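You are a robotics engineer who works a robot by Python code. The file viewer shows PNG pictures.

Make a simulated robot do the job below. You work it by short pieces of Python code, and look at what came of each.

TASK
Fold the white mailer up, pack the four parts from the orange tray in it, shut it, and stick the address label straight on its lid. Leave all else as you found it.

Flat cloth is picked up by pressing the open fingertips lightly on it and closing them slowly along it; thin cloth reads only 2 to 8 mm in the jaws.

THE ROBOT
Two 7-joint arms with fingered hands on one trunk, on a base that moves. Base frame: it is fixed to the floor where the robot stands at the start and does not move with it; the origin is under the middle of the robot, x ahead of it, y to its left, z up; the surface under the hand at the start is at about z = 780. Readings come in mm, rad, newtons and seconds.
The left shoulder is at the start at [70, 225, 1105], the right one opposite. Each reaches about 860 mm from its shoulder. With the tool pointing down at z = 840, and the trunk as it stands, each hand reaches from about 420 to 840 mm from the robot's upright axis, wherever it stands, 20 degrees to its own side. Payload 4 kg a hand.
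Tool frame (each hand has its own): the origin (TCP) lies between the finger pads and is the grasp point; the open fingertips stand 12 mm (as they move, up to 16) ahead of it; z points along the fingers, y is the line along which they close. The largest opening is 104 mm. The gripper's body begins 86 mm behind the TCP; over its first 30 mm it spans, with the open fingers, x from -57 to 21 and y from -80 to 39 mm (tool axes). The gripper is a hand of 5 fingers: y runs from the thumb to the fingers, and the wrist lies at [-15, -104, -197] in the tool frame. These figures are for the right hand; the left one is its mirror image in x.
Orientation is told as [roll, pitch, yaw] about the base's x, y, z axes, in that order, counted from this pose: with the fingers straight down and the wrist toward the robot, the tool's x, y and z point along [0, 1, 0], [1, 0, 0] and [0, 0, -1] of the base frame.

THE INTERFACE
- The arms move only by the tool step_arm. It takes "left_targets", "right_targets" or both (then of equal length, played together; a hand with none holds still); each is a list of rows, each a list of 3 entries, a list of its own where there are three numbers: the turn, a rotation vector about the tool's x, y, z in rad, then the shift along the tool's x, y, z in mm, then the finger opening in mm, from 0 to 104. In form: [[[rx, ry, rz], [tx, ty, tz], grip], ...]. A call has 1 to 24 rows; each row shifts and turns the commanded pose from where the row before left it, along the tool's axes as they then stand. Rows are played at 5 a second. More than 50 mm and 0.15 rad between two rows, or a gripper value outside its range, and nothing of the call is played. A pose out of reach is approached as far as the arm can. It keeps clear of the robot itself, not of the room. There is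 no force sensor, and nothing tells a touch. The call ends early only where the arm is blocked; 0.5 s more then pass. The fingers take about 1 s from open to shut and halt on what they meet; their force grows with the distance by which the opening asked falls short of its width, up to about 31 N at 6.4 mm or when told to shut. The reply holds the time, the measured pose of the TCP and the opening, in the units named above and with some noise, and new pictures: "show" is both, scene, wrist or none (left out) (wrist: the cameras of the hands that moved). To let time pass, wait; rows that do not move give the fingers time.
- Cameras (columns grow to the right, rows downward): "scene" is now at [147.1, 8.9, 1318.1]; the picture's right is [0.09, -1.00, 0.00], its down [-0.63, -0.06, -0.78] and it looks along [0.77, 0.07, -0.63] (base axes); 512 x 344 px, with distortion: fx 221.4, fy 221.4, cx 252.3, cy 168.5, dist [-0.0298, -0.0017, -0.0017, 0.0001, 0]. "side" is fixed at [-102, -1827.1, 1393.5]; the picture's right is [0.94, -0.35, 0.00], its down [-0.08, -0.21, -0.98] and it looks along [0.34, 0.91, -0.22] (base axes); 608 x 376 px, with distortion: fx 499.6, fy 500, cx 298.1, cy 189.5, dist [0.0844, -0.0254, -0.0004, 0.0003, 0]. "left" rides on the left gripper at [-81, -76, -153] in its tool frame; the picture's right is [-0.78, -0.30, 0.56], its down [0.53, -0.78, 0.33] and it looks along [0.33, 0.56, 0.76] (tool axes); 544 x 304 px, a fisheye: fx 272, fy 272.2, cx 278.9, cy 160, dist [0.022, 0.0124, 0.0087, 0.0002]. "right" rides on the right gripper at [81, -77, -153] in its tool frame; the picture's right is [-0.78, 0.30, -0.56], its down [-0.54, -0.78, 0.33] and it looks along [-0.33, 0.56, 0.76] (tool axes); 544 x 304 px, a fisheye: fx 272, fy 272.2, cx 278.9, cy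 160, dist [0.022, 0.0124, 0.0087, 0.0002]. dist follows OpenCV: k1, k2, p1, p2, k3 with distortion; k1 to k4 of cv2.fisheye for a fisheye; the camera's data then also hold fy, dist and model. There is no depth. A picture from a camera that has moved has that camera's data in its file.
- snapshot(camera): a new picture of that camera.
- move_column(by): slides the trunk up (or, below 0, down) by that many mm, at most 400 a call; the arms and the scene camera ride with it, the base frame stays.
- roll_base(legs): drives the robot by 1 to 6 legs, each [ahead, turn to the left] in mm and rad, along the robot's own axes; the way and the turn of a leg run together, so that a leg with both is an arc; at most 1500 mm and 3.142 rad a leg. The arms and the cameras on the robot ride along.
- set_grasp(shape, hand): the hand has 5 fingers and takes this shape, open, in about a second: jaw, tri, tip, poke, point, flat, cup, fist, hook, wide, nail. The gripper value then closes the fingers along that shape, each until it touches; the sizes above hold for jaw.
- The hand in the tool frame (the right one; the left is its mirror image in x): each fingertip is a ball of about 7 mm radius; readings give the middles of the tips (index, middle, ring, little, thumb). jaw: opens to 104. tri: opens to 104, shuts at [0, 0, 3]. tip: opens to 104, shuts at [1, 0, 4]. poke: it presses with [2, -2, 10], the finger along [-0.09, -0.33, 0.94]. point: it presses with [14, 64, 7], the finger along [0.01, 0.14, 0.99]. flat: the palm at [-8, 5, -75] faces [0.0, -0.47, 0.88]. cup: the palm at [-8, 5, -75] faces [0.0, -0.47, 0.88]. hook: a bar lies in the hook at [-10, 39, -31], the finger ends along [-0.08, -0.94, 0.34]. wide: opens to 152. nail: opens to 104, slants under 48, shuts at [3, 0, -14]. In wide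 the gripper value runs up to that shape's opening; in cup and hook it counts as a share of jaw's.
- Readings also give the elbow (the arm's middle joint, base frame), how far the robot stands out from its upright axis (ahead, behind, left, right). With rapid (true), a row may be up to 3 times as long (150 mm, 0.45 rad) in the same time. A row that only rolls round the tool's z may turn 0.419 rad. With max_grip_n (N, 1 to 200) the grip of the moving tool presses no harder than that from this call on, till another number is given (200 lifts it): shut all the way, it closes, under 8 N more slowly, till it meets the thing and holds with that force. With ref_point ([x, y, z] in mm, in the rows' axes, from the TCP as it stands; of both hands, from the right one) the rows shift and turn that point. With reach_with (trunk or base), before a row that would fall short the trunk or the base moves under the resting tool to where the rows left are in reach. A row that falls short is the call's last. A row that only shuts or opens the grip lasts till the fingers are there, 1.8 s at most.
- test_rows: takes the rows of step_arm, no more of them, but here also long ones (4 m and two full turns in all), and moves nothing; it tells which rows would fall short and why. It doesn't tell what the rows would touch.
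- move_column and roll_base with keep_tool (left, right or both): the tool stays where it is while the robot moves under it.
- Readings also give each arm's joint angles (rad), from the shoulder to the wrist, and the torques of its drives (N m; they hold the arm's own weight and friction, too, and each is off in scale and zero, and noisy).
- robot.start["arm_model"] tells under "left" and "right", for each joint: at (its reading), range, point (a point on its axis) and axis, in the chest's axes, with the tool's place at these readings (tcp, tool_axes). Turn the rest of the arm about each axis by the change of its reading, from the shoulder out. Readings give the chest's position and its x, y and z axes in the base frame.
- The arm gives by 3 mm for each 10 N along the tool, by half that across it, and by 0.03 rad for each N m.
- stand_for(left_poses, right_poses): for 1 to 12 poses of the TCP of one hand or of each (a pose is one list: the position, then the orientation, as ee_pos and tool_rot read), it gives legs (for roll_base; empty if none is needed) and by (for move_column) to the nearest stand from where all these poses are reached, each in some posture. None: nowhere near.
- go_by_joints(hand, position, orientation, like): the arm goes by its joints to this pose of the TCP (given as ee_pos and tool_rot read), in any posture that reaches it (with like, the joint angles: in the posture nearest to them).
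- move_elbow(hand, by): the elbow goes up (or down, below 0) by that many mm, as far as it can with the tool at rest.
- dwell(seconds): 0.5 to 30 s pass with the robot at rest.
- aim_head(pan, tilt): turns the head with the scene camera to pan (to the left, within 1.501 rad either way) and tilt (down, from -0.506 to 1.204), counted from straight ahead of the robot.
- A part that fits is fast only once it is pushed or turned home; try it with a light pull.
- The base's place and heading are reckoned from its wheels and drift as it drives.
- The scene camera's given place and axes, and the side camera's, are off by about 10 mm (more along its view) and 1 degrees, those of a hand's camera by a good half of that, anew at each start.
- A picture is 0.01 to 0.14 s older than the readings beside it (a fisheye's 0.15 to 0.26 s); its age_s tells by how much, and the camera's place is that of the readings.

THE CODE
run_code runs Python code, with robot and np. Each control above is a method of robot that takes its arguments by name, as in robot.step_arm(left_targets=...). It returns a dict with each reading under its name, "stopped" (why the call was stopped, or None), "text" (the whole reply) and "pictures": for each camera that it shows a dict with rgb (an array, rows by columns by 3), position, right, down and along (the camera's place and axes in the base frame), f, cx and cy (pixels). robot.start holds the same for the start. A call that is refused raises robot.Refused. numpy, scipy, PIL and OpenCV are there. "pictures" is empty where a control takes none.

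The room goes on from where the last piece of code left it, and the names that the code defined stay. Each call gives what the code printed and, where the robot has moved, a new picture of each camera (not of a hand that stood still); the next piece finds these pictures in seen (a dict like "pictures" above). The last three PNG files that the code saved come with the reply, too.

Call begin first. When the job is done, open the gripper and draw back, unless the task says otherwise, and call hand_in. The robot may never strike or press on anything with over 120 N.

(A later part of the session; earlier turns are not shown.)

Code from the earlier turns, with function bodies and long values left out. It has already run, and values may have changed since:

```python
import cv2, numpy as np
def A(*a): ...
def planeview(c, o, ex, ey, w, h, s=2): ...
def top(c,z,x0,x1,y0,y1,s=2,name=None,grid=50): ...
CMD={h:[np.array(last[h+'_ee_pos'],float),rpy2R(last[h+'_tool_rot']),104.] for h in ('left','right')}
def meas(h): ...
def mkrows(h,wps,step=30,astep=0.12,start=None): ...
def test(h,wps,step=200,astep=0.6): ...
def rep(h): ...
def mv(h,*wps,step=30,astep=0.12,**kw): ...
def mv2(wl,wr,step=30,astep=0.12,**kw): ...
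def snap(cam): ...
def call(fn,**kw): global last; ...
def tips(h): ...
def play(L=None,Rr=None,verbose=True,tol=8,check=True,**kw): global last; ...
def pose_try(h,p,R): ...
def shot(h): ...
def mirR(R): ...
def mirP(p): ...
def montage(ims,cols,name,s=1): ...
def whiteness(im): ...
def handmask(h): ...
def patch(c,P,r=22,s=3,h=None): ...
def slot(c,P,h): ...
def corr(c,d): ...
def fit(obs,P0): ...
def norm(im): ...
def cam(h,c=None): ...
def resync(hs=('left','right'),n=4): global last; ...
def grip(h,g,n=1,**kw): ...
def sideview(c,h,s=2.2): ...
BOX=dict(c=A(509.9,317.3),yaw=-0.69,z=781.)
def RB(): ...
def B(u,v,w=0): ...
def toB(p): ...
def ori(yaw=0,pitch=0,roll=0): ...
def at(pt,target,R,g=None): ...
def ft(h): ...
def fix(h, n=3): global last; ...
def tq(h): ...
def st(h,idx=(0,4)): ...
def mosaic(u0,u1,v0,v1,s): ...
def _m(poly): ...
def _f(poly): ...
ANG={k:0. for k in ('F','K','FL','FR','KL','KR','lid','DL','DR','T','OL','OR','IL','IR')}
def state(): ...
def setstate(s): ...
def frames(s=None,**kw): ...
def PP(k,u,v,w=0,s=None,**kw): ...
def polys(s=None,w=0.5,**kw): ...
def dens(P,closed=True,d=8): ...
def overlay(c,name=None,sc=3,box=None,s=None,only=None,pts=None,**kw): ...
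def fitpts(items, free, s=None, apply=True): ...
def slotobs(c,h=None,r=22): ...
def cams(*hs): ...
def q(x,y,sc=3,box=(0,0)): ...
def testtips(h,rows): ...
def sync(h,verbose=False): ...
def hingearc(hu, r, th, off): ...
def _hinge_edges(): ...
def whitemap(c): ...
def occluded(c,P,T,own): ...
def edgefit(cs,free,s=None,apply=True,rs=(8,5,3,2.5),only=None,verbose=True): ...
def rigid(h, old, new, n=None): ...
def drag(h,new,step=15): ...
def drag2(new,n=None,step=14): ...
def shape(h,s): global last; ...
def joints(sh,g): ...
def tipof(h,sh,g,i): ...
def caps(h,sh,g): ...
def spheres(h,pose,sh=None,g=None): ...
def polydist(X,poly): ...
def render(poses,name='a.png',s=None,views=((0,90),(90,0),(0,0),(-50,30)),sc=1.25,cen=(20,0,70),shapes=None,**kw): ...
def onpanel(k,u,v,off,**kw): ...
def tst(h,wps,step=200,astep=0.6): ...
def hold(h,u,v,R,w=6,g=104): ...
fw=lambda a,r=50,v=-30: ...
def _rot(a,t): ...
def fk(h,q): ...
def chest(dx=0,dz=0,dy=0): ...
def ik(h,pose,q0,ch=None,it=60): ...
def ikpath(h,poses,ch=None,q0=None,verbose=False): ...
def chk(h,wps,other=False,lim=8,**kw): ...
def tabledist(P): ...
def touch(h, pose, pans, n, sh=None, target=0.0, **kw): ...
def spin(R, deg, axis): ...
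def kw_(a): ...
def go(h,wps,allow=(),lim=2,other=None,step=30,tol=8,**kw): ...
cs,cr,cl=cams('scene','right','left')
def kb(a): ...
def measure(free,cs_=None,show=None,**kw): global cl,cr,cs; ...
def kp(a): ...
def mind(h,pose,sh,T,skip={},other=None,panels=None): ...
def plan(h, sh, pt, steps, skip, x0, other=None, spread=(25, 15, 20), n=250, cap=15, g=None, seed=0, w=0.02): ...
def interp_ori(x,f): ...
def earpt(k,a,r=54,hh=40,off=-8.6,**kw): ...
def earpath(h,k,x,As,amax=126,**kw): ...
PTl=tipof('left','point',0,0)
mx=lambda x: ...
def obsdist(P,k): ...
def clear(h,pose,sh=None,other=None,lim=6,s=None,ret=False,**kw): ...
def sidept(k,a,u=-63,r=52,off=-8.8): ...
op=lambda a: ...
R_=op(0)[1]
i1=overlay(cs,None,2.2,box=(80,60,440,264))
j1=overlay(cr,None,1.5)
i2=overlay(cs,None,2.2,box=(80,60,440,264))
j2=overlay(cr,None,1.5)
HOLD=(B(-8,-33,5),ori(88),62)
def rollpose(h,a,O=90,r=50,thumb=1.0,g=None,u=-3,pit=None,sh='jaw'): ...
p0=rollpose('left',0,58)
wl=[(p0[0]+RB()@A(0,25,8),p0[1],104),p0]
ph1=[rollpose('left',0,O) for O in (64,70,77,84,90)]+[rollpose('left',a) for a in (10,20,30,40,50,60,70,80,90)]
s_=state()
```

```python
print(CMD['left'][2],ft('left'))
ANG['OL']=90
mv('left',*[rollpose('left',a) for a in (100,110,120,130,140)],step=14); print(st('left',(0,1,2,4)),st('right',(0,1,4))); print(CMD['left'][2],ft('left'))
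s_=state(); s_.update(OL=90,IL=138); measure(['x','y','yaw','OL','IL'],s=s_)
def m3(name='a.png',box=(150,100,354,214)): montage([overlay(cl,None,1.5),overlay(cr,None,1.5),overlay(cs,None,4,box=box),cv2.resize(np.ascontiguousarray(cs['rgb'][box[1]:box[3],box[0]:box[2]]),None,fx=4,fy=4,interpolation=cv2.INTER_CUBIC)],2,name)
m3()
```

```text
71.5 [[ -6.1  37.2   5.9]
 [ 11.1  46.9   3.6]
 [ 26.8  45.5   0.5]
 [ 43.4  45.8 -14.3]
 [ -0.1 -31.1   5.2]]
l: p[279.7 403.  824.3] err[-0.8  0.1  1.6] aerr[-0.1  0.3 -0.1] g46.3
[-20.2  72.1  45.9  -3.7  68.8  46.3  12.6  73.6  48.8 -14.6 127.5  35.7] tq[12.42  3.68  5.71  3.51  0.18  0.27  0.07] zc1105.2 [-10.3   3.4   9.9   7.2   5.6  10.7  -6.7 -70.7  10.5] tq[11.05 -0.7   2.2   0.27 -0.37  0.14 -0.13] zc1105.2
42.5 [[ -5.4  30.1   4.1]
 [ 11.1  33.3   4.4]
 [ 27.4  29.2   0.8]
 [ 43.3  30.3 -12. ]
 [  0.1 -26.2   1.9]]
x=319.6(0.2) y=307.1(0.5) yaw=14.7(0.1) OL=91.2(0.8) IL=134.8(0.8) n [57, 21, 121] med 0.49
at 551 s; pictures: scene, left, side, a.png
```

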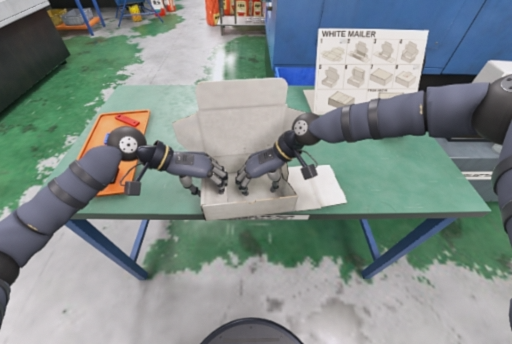

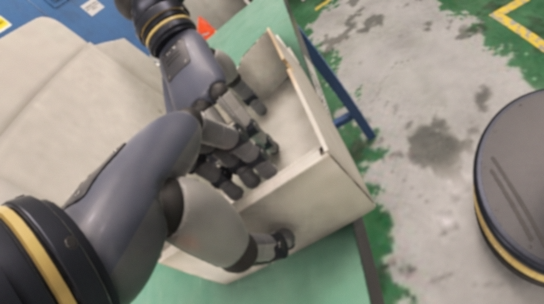

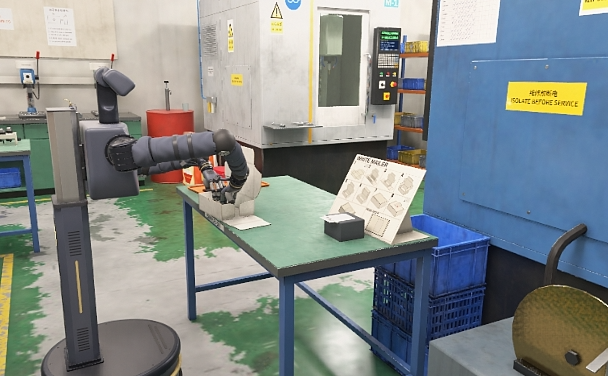

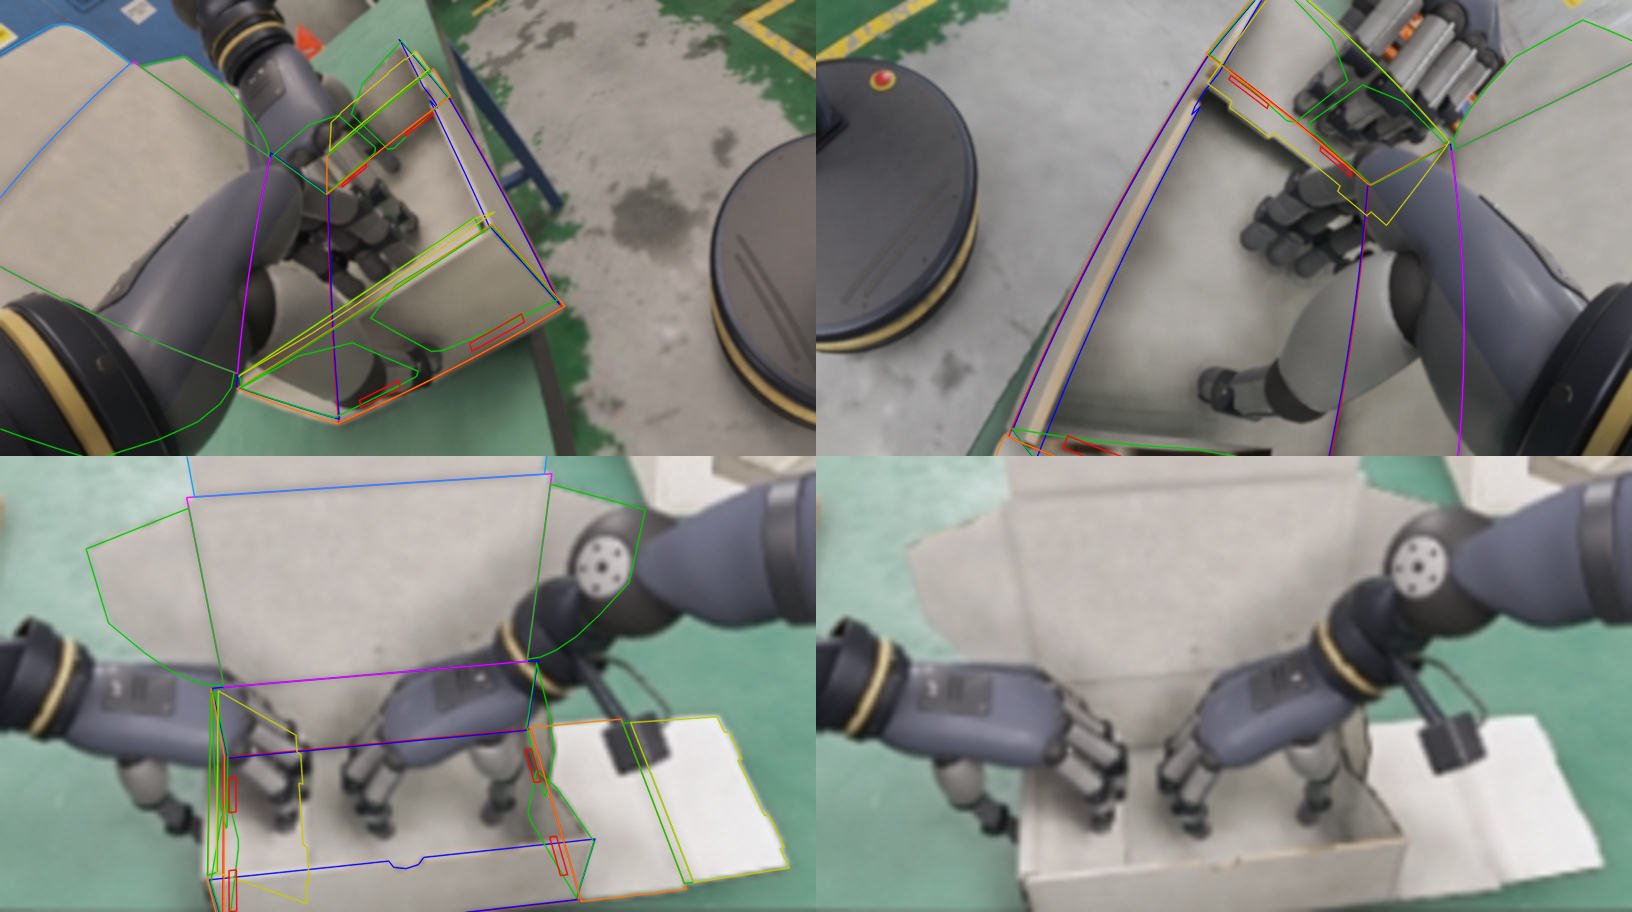

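```python
ims=[]
def crop(c,box,s): return cv2.resize(np.ascontiguousarray(c['rgb'][box[1]:box[3],box[0]:box[2]]),None,fx=s,fy=s,interpolation=cv2.INTER_CUBIC)
for As in ((150,160),(170,),(180,)):
    mv('left',*[rollpose('left',a,thumb=0) for a in As],step=14); print(st('left',(0,1,2,4)),CMD['left'][2])
    cr,=cams('right'); ims.append(crop(cr,(230,0,430,140),4))
p_=rollpose('left',180,thumb=0)
mv('left',(p_[0]+RB()@A(0,3,0),p_[1],6)); print(st('left',(0,1,2,4)),CMD['left'][2])
cr,=cams('right'); ims.append(crop(cr,(230,0,430,140),4))
montage(ims,2,'a.png')
```

```text
l: p[278.5 406.9 817.4] err[-0.4 -0.4  3.5] aerr[ 0.1 -0.2 -0.2] g36.7
[-20.5  82.5  36.9  -3.   78.8  37.2  12.5  82.4  39.8 -14.6 127.1  32. ] tq[13.03  4.    5.98  3.45  0.25  0.6  -0.02] zc1105.5 28.5
l: p[277.4 411.2 811.3] err[-0.5  0.3  0.7] aerr[-0.2  0.1 -0.1] g27.1
[-19.8  90.7  28.8  -5.4  90.8  29.5  12.6  89.4  33.1 -14.4 125.3  27.3] tq[10.89  4.62  4.59  2.73 -0.09  0.36 -0.03] zc1104.8 21.5
l: p[276.6 413.5 813.8] err[-0.3 -1.3  5.3] aerr[-0.3 -0.5 -0.2] g25.5
[-20.   93.2  30.9  -5.6  93.2  31.7  12.8  92.4  34.7 -14.3 126.7  29.8] tq[ 9.74  7.16  3.19  1.19 -0.77 -1.03 -0.14] zc1103.9 14.0
l: p[276.1 414.8 814.6] err[-0.1 -2.9  6.1] aerr[-0.5 -0.5 -0. ] g25.0
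[-21.4  93.7  31.1  -5.7  94.6  32.6  12.7  93.9  35.6 -15.8 127.1  30.5] tq[ 9.51  8.29  3.75 -0.33 -1.   -1.44 -0.11] zc1103.8 6.0
at 556 s; pictures: scene, left, side, a.png
```

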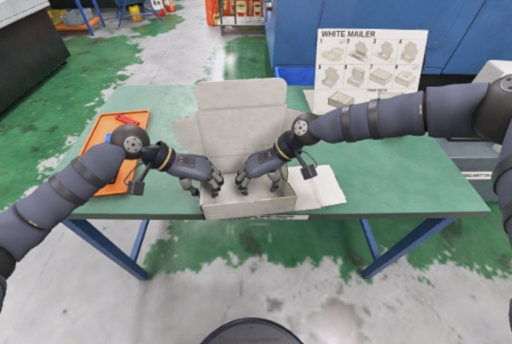

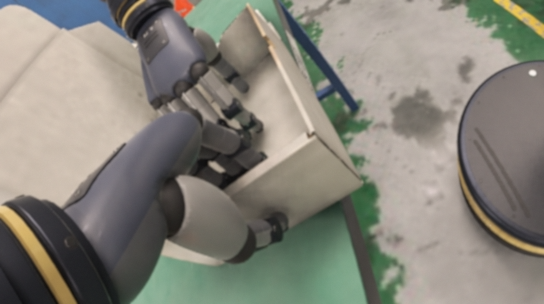

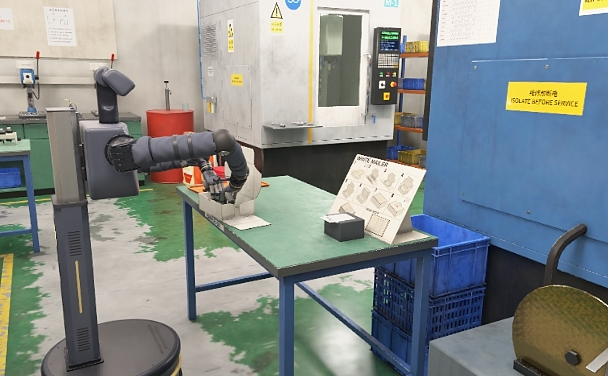

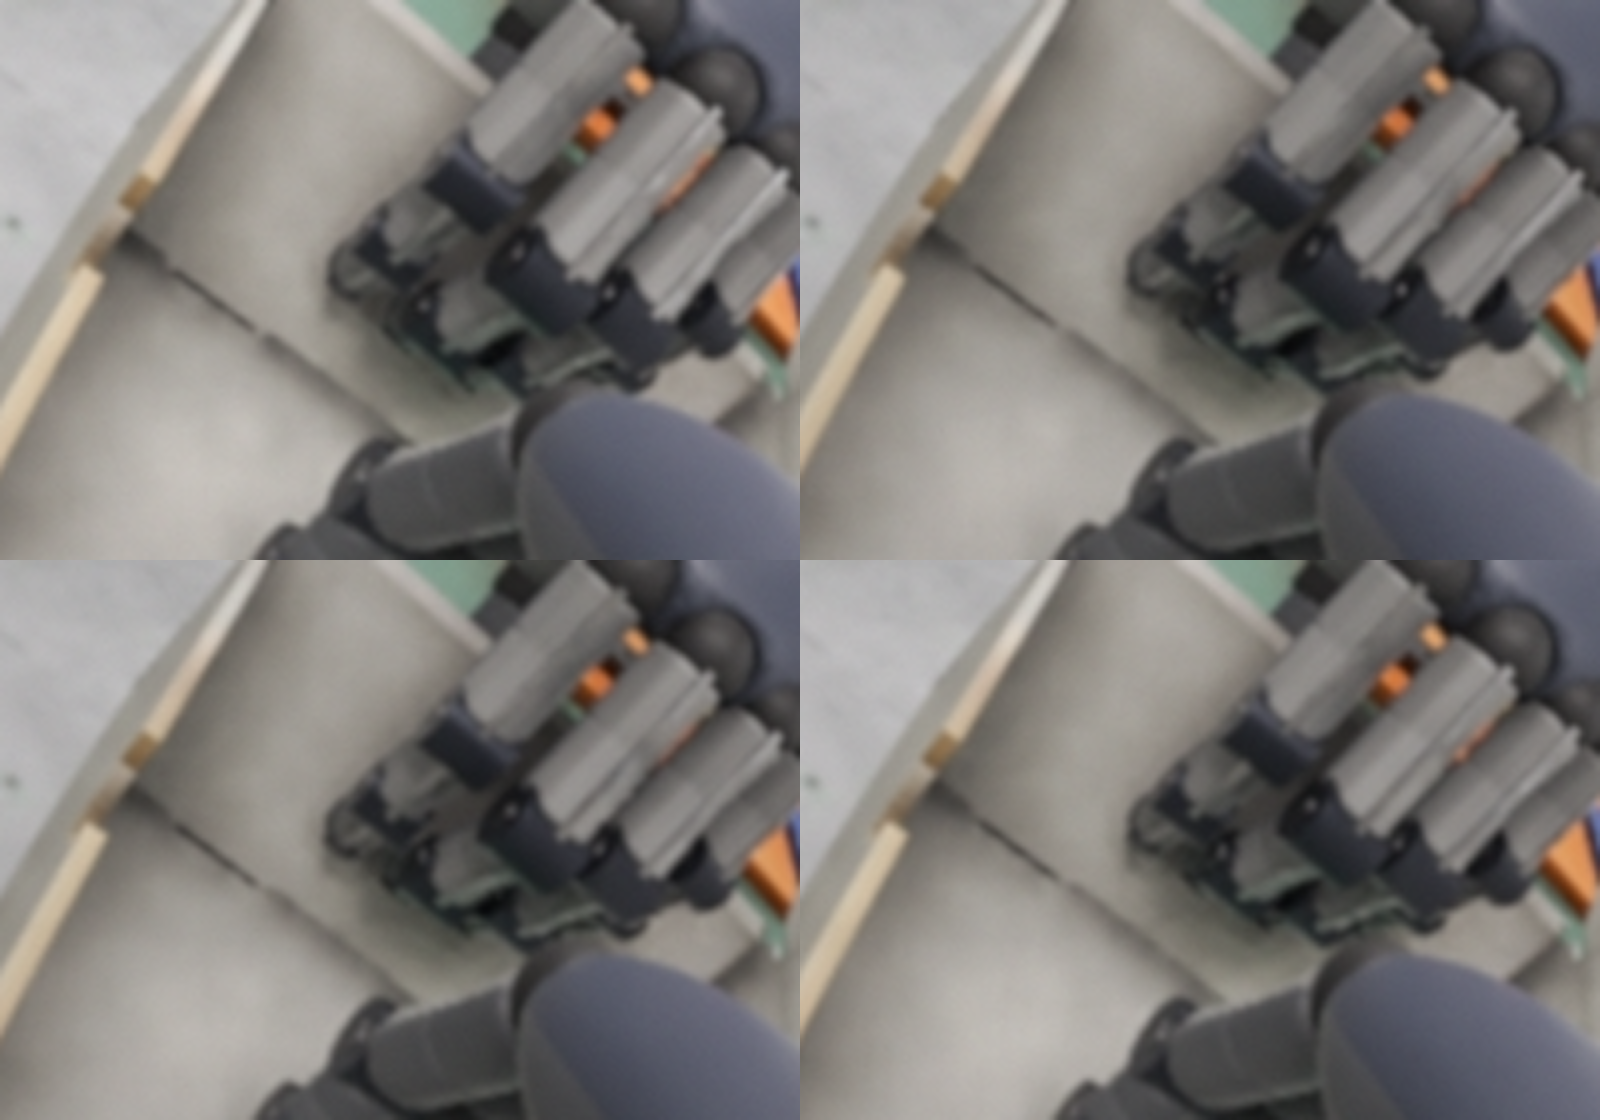

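```python
ims=[]
p,R,g=CMD['left']
for dz,dv in ((4,-2),(8,-2),(11,-2)):
    mv('left',(p+RB()@A(0,dv,dz),R,6),step=3); print(st('left',(0,1,2,4)),st('right',(0,1,4)))
    cr,=cams('right'); ims.append(crop(cr,(230,0,430,140),4))
montage(ims,2,'a.png')
```

```text
l: p[277.4 413.3 813.8] err[ 0.7 -2.4  1.3] aerr[-0.1 -0.1 -0.1] g25.2
[-19.6  93.   29.8  -2.5  92.2  30.8  13.1  93.1  34.5 -14.3 126.5  28.9] tq[12.88  6.45  6.23  2.69 -0.09 -0.59  0.04] zc1104.4 [ -9.9   5.3   8.5   7.7   5.7   9.5  -6.5 -69.3  10.3] tq[11.41 -0.38  1.9   0.21 -0.46  0.05 -0.13] zc1104.4
l: p[277.  413.1 815.3] err[ 0.3 -2.6 -1.2] aerr[-0.   0.2 -0. ] g24.9
[-20.1  92.9  31.3  -3.   92.1  32.2  12.7  93.6  36.8 -14.7 126.4  30.5] tq[15.19  7.51  8.28  3.49  0.14 -0.35  0.02] zc1104.4 [ -9.8   5.3   8.5   7.8   5.7   9.5  -6.4 -69.3  10.3] tq[11.55 -1.01  1.73 -0.03 -0.54  0.   -0.09] zc1104.4
l: p[277.1 413.5 816.6] err[ 0.4 -2.2 -2.9] aerr[ 0.2  0.2 -0.1] g22.4
[-19.9  93.3  32.5  -3.1  93.6  34.5  12.8  93.9  38.1 -14.5 126.8  31.8] tq[16.    6.01  8.85  4.17  0.44 -0.1   0.11] zc1104.4 [ -9.9   5.4   8.5   7.8   5.8   9.5  -6.4 -69.3  10.3] tq[11.02 -0.68  1.82 -0.25 -0.55 -0.09 -0.14] zc1104.4
at 560 s; pictures: scene, left, side, a.png
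```

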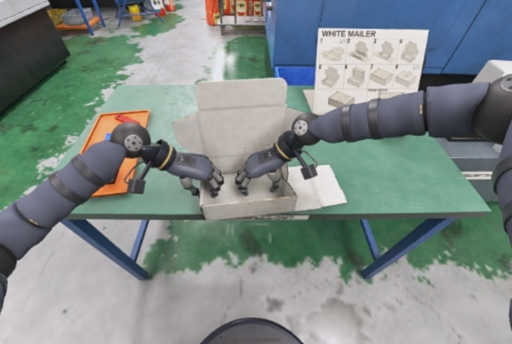

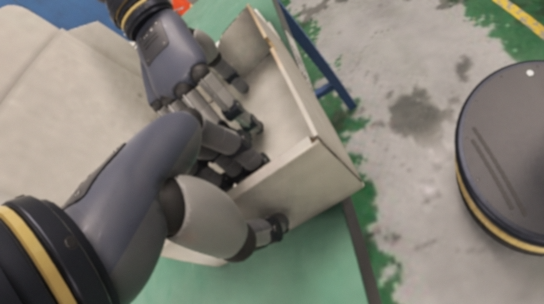

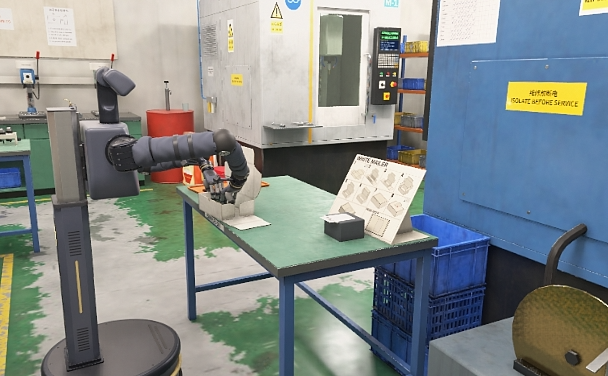

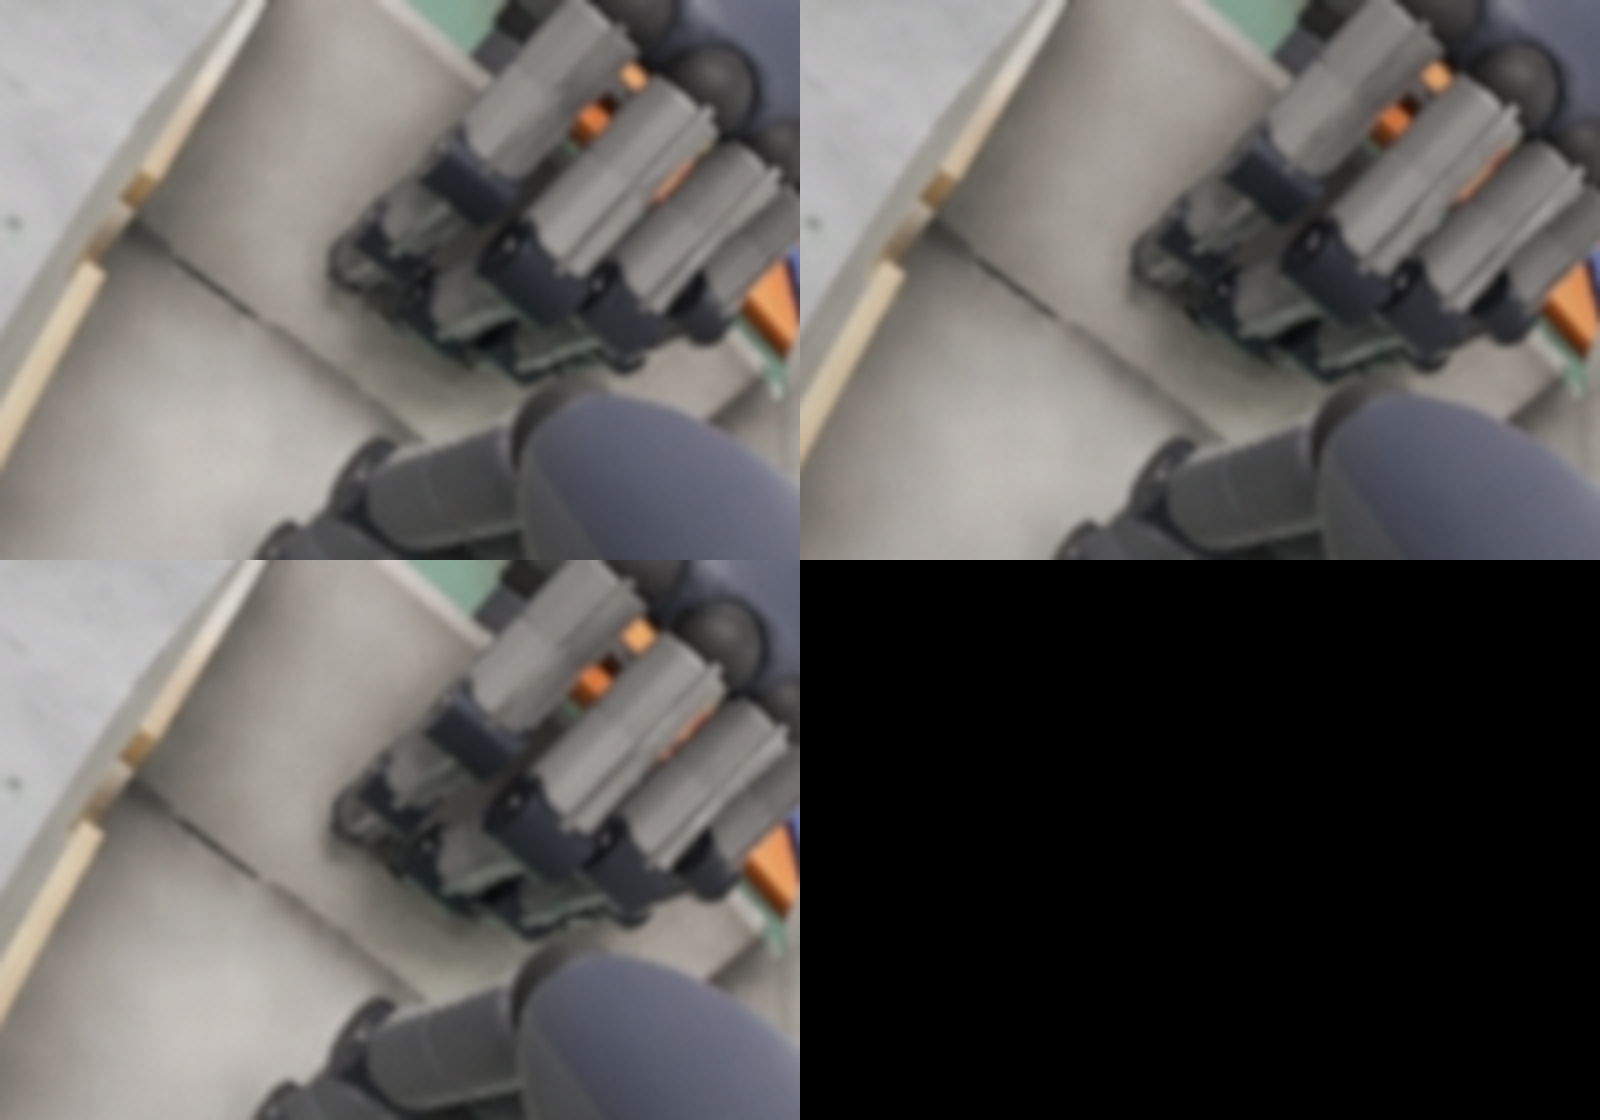

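```python
ims=[]
p,R,g=CMD['left']
mv('left',(p+RB()@A(0,1,-3),R,0,2),max_grip_n=24); robot.dwell(seconds=1); last=robot.dwell(seconds=0.5); print(st('left',(0,1,2,4)),last['left_grip_width'],ft('left'))
cs,cr,cl=cams('scene','right','left'); ims.append(crop(cr,(230,0,430,140),4)); ims.append(crop(cl,(180,100,380,240),4))
montage(ims,2,'a.png')
```

```text
l: p[276.6 413.8 816.3] err[ 0.2 -2.9 -0.2] aerr[-0.1 -0.  -0.3] g20.9
[-20.9  95.6  33.1  -3.7  95.9  33.9  12.3  95.4  37.7 -14.7 125.8  31.7] tq[13.67  7.89  6.96  2.15 -0.06 -0.39  0.05] zc1104.5 20.7 [[ -6.3  18.5   3.9]
 [ 10.9  18.2   3.1]
 [ 26.9  18.9  -0.7]
 [ 41.3  17.2 -11.4]
 [ -0.3 -11.7   2.5]]
at 563 s; pictures: scene, left, side, a.png
```

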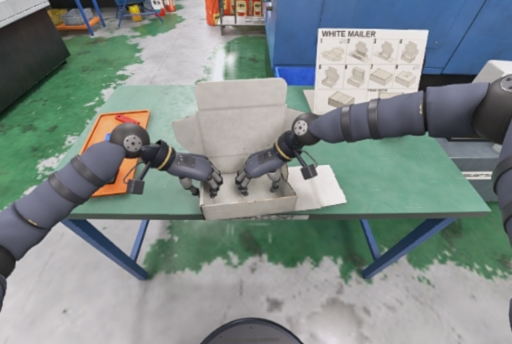

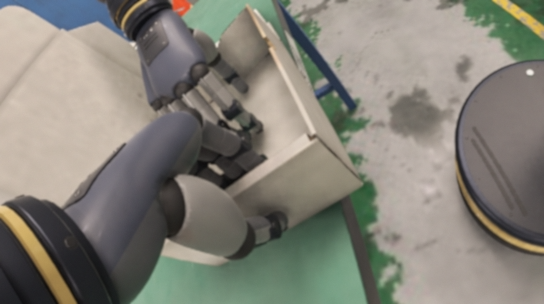

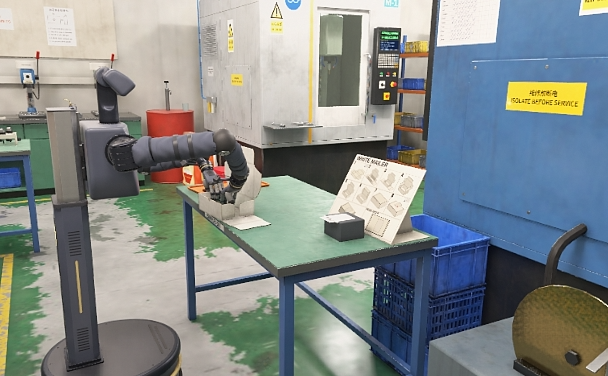

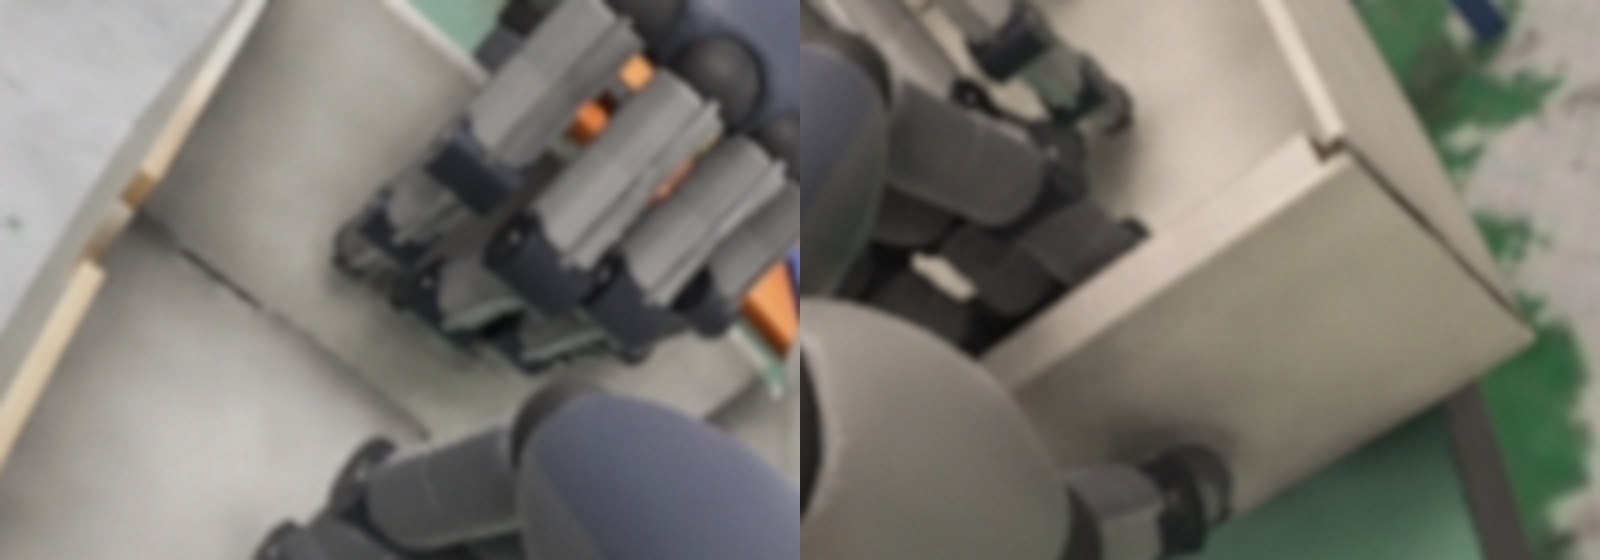

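```python
ims=[]
p,R,g=CMD['left']
mv('left',(p+RB()@A(0,1,1),R,0,2),max_grip_n=200); robot.dwell(seconds=1); last=robot.dwell(seconds=0.5); print(st('left',(0,1,2,4)),last['left_grip_width'])
cs,cr,cl=cams('scene','right','left'); ims.append(crop(cr,(230,0,430,140),4)); ims.append(crop(cl,(180,100,380,240),4))
ims.append(overlay(cr,None,4,box=(230,0,430,140),OL=91,IL=179,only=['IL','OL','base'])); ims.append(overlay(cl,None,4,box=(180,100,380,240),OL=91,IL=179,only=['IL','OL','rL','F']))
montage(ims,2,'a.png')
```

```text
l: p[273.4 417.2 815.3] err[-2.8 -0.5 -2.2] aerr[ 0.3  0.2 -0.2] g14.8
[-20.9 107.6  34.1  -3.7 107.4  36.8  13.1 106.5  38.1 -14.4 126.3  32.8] tq[15.97  4.16  8.48  4.43  0.9   0.58  0.14] zc1104.7 8.9
at 566 s; pictures: scene, left, side, a.png
```

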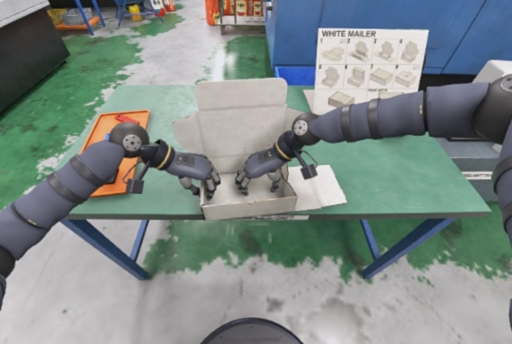

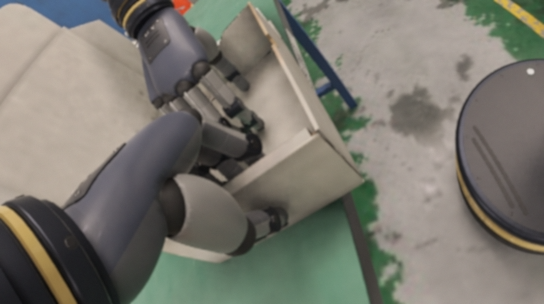

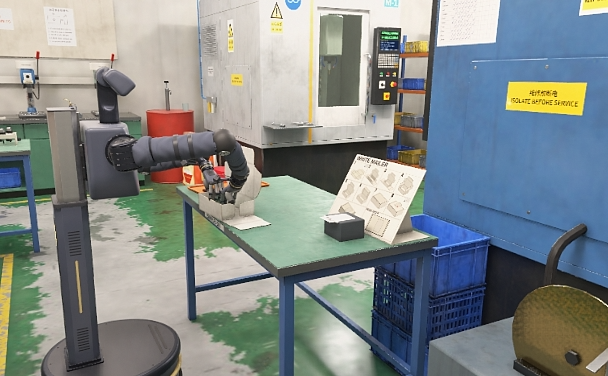

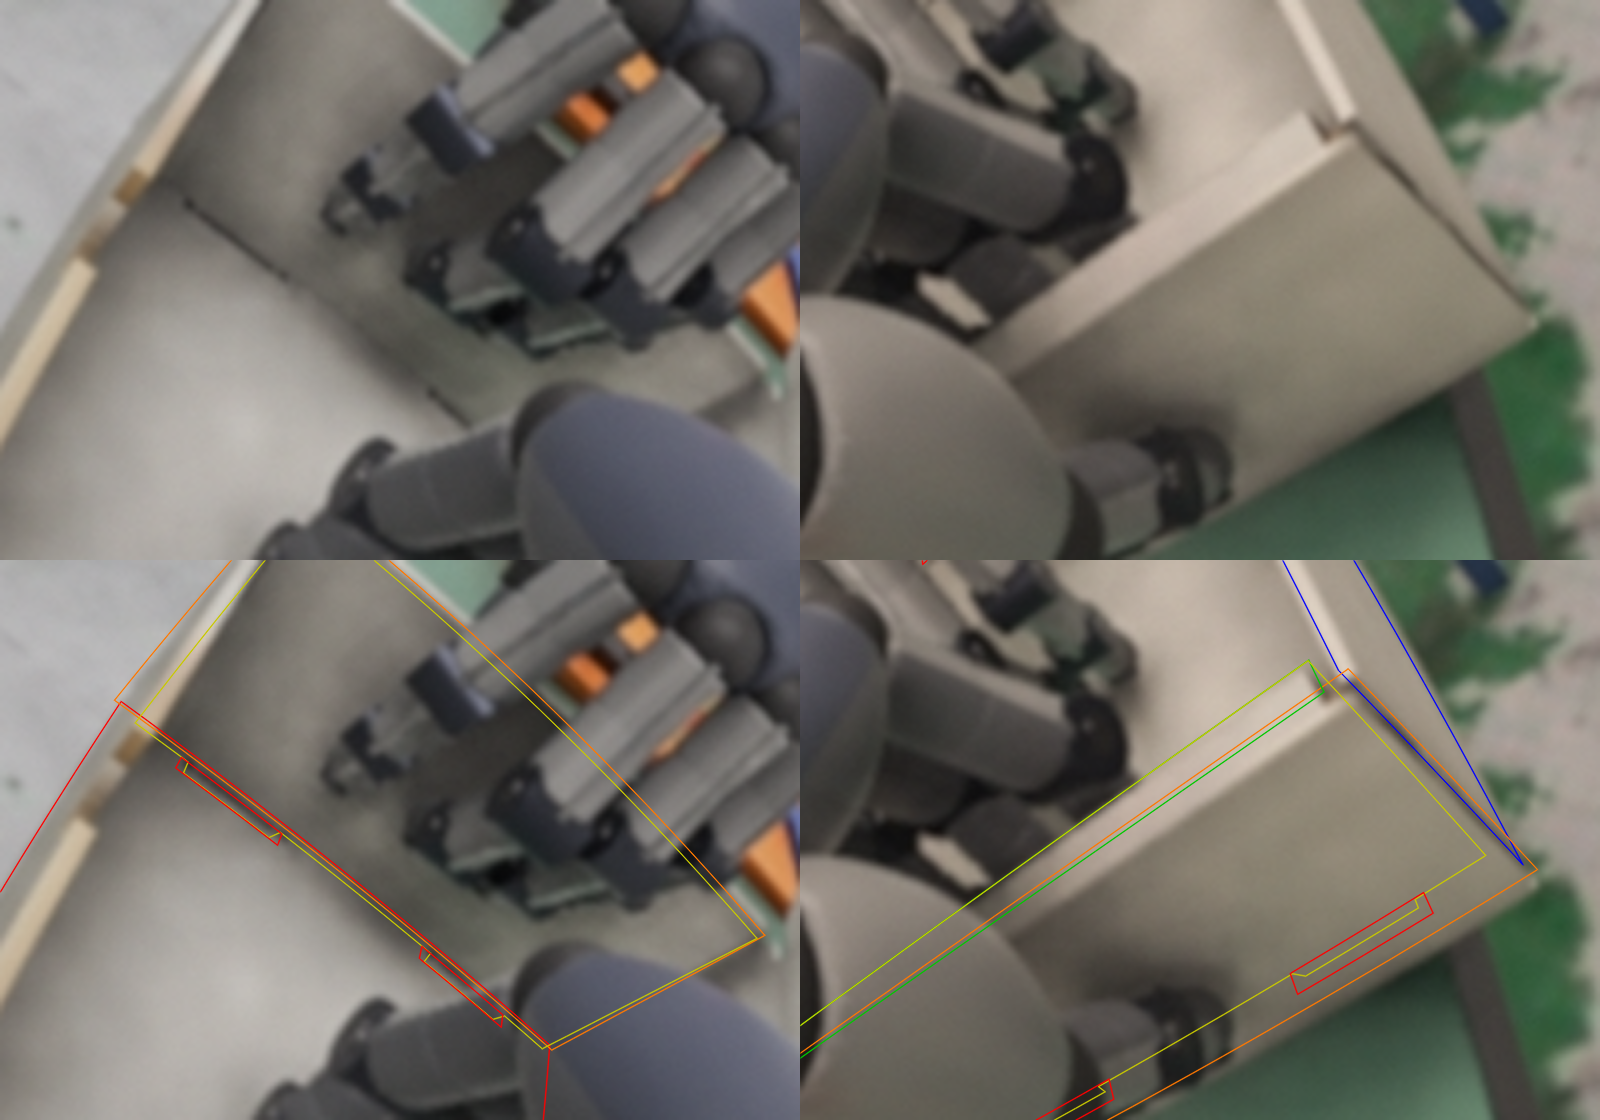

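```python
p,R,g=CMD['left']
mv('left',(p+RB()@A(0,0,-5),R,0,2)); print(st('left',(0,1,2,4)))
mv('left',(None,R,14,1),(None,R,24,1),(None,R,40,2)); 
mv('left',(CMD['left'][0]+A(0,0,90),),step=20)
ANG.update(OL=90,IL=180,FL=90,KL=90)
cs,cr,cl=cams('scene','right','left')
ims=[crop(cr,(230,0,430,140),4),crop(cl,(200,130,400,270),4),overlay(cr,None,4,box=(230,0,430,140),only=['IL','OL','base']),overlay(cl,None,4,box=(200,130,400,270),only=['IL','OL','rL','F'])]
montage(ims,2,'a.png')
```

```text
l: p[275.5 418.7 815.9] err[-0.7  1.   3.4] aerr[-0.1 -0.1 -0.2] g8.5
[-20.5 108.8  33.2  -3.1 107.7  34.8  13.3 106.8  36.6 -13.7 127.6  32.4] tq[12.31  5.62  6.12  1.61 -0.09  0.38 -0.07] zc1105.1
l: p[276.3 418.1 812.5] err[0.1 0.4 0. ] aerr[ 0.  -0.1 -0. ] g40.9
l: p[273.9 417.9 903.2] err[-2.3  0.2  0.7] aerr[ 0.  -0.1 -0. ] g41.0
at 570 s; pictures: scene, left, side, a.png
```

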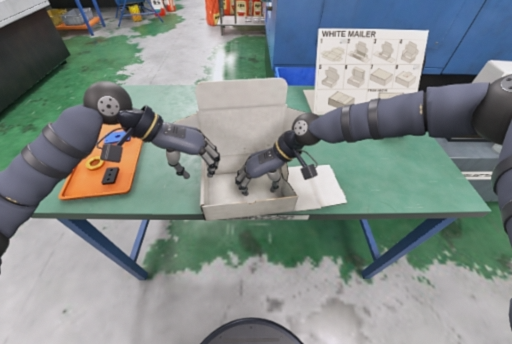

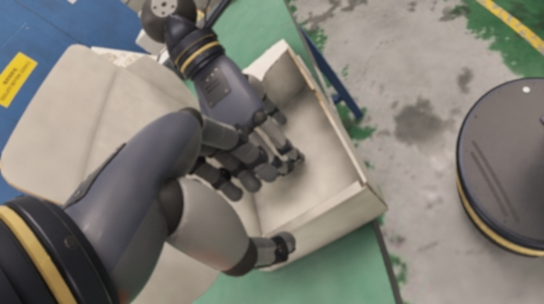

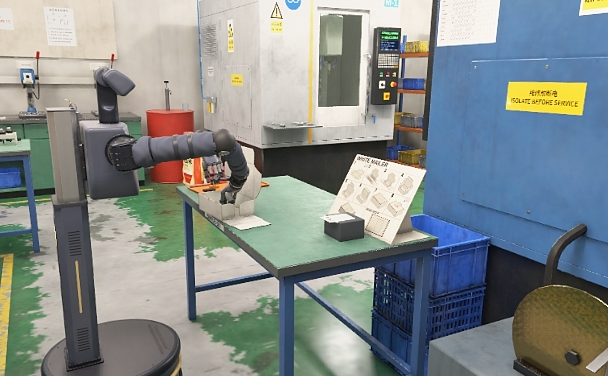

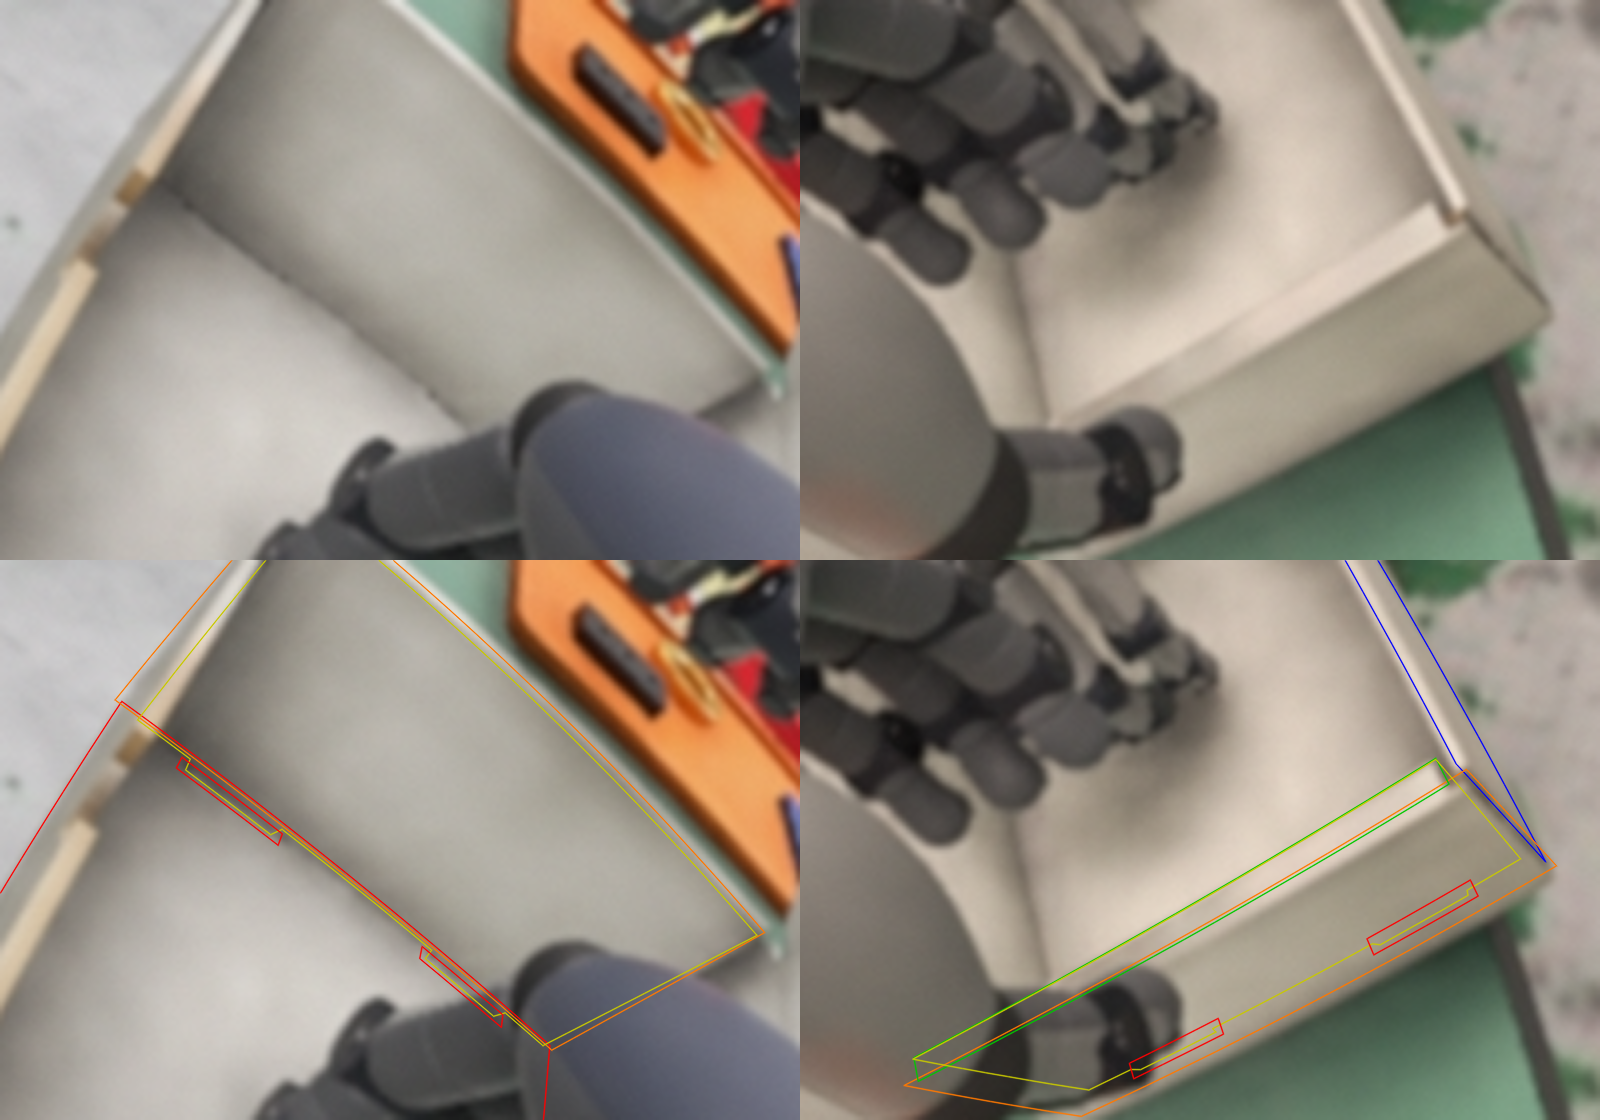

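```python
mv('right',(B(-8,-33,30),),(B(-15,-33,110),),step=20,tol=12)
go('right',[(B(-20,-150,160),ori(80,-5),62)])
measure(['x','y','yaw','F','K','FR','KR','lid'])
Rp=ori(-90,-3)
go('left',[(B(-11,115,110),Rp,40),(B(-11,115,45),Rp,40)])
mv('left',(None,Rp,0,1),max_grip_n=12); print(st('left',(0,1,4)),last['left_grip_width'])
old=(*BOX['c'],BOX['yaw']); new=(304,300,5.0)
mv('left',rigid('left',old,new,8),tol=12)
BOX['c']=A(*new[:2]); BOX['yaw']=new[2]
measure(['x','y','yaw','F','K','FR','KR','lid'])
mv('left',(None,None,40,1)); mv('left',(CMD['left'][0]+A(0,0,70),))
measure(['x','y','yaw','F','K','FR','KR','lid']); m3(box=(150,110,380,240))
```

```text
r: p[313.8 271.9 891.5] err[0.4 0.6 0.5] aerr[-0.1  0.2 -0.1] g61.3
r: p[338.4 155.9 942.4] err[ 0.2 -1.   1.4] aerr[ 0.1  0.1 -0.2] g61.3
x=319.5(0.3) y=308.2(0.4) yaw=14.6(0.1) F=89.7(0.3) K=90.2(0.6) FR=104.5(0.6) KR=92.6(0.7) lid=-3.8(1.0) n [114, 124, 145] med 0.53
l: p[279.4 416.8 826.4] err[-0.3  0.1  0.4] aerr[ 0.1 -0.2 -0.2] g41.0
l: p[279.7 416.4 826.3] err[-0.  -0.3  0.3] aerr[ 0.1 -0.3  0. ] g6.6
[-17.1 106.7  40.7   1.1 105.   41.6 -11.4 128.8  40.8] tq[13.83  4.92  6.85  3.41  0.27  0.48  0.07] zc1106.1 6.6
l: p[283.4 413.3 826. ] err[ 0.4 -0.3  0. ] aerr[0.1 0.1 0.2] g5.9
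x=312.4(0.4) y=305.0(0.6) yaw=9.5(0.1) F=91.5(0.4) K=93.9(0.7) FR=89.6(1.0) KR=94.8(1.2) lid=-7.6(1.1) n [38, 106, 82] med 1.05
l: p[283.1 413.2 826. ] err[ 0.1 -0.4  0. ] aerr[0.1 0.1 0.1] g40.7
l: p[282.7 414.9 896.4] err[-0.3  1.3  0.4] aerr[0.1 0.1 0.1] g40.7
x=321.5(0.3) y=305.6(0.4) yaw=13.8(0.1) F=89.6(0.3) K=88.7(0.6) FR=104.9(0.6) KR=93.7(0.6) lid=-1.7(0.8) n [87, 134, 142] med 0.52
at 584 s; pictures: scene, right, left, side, a.png
```

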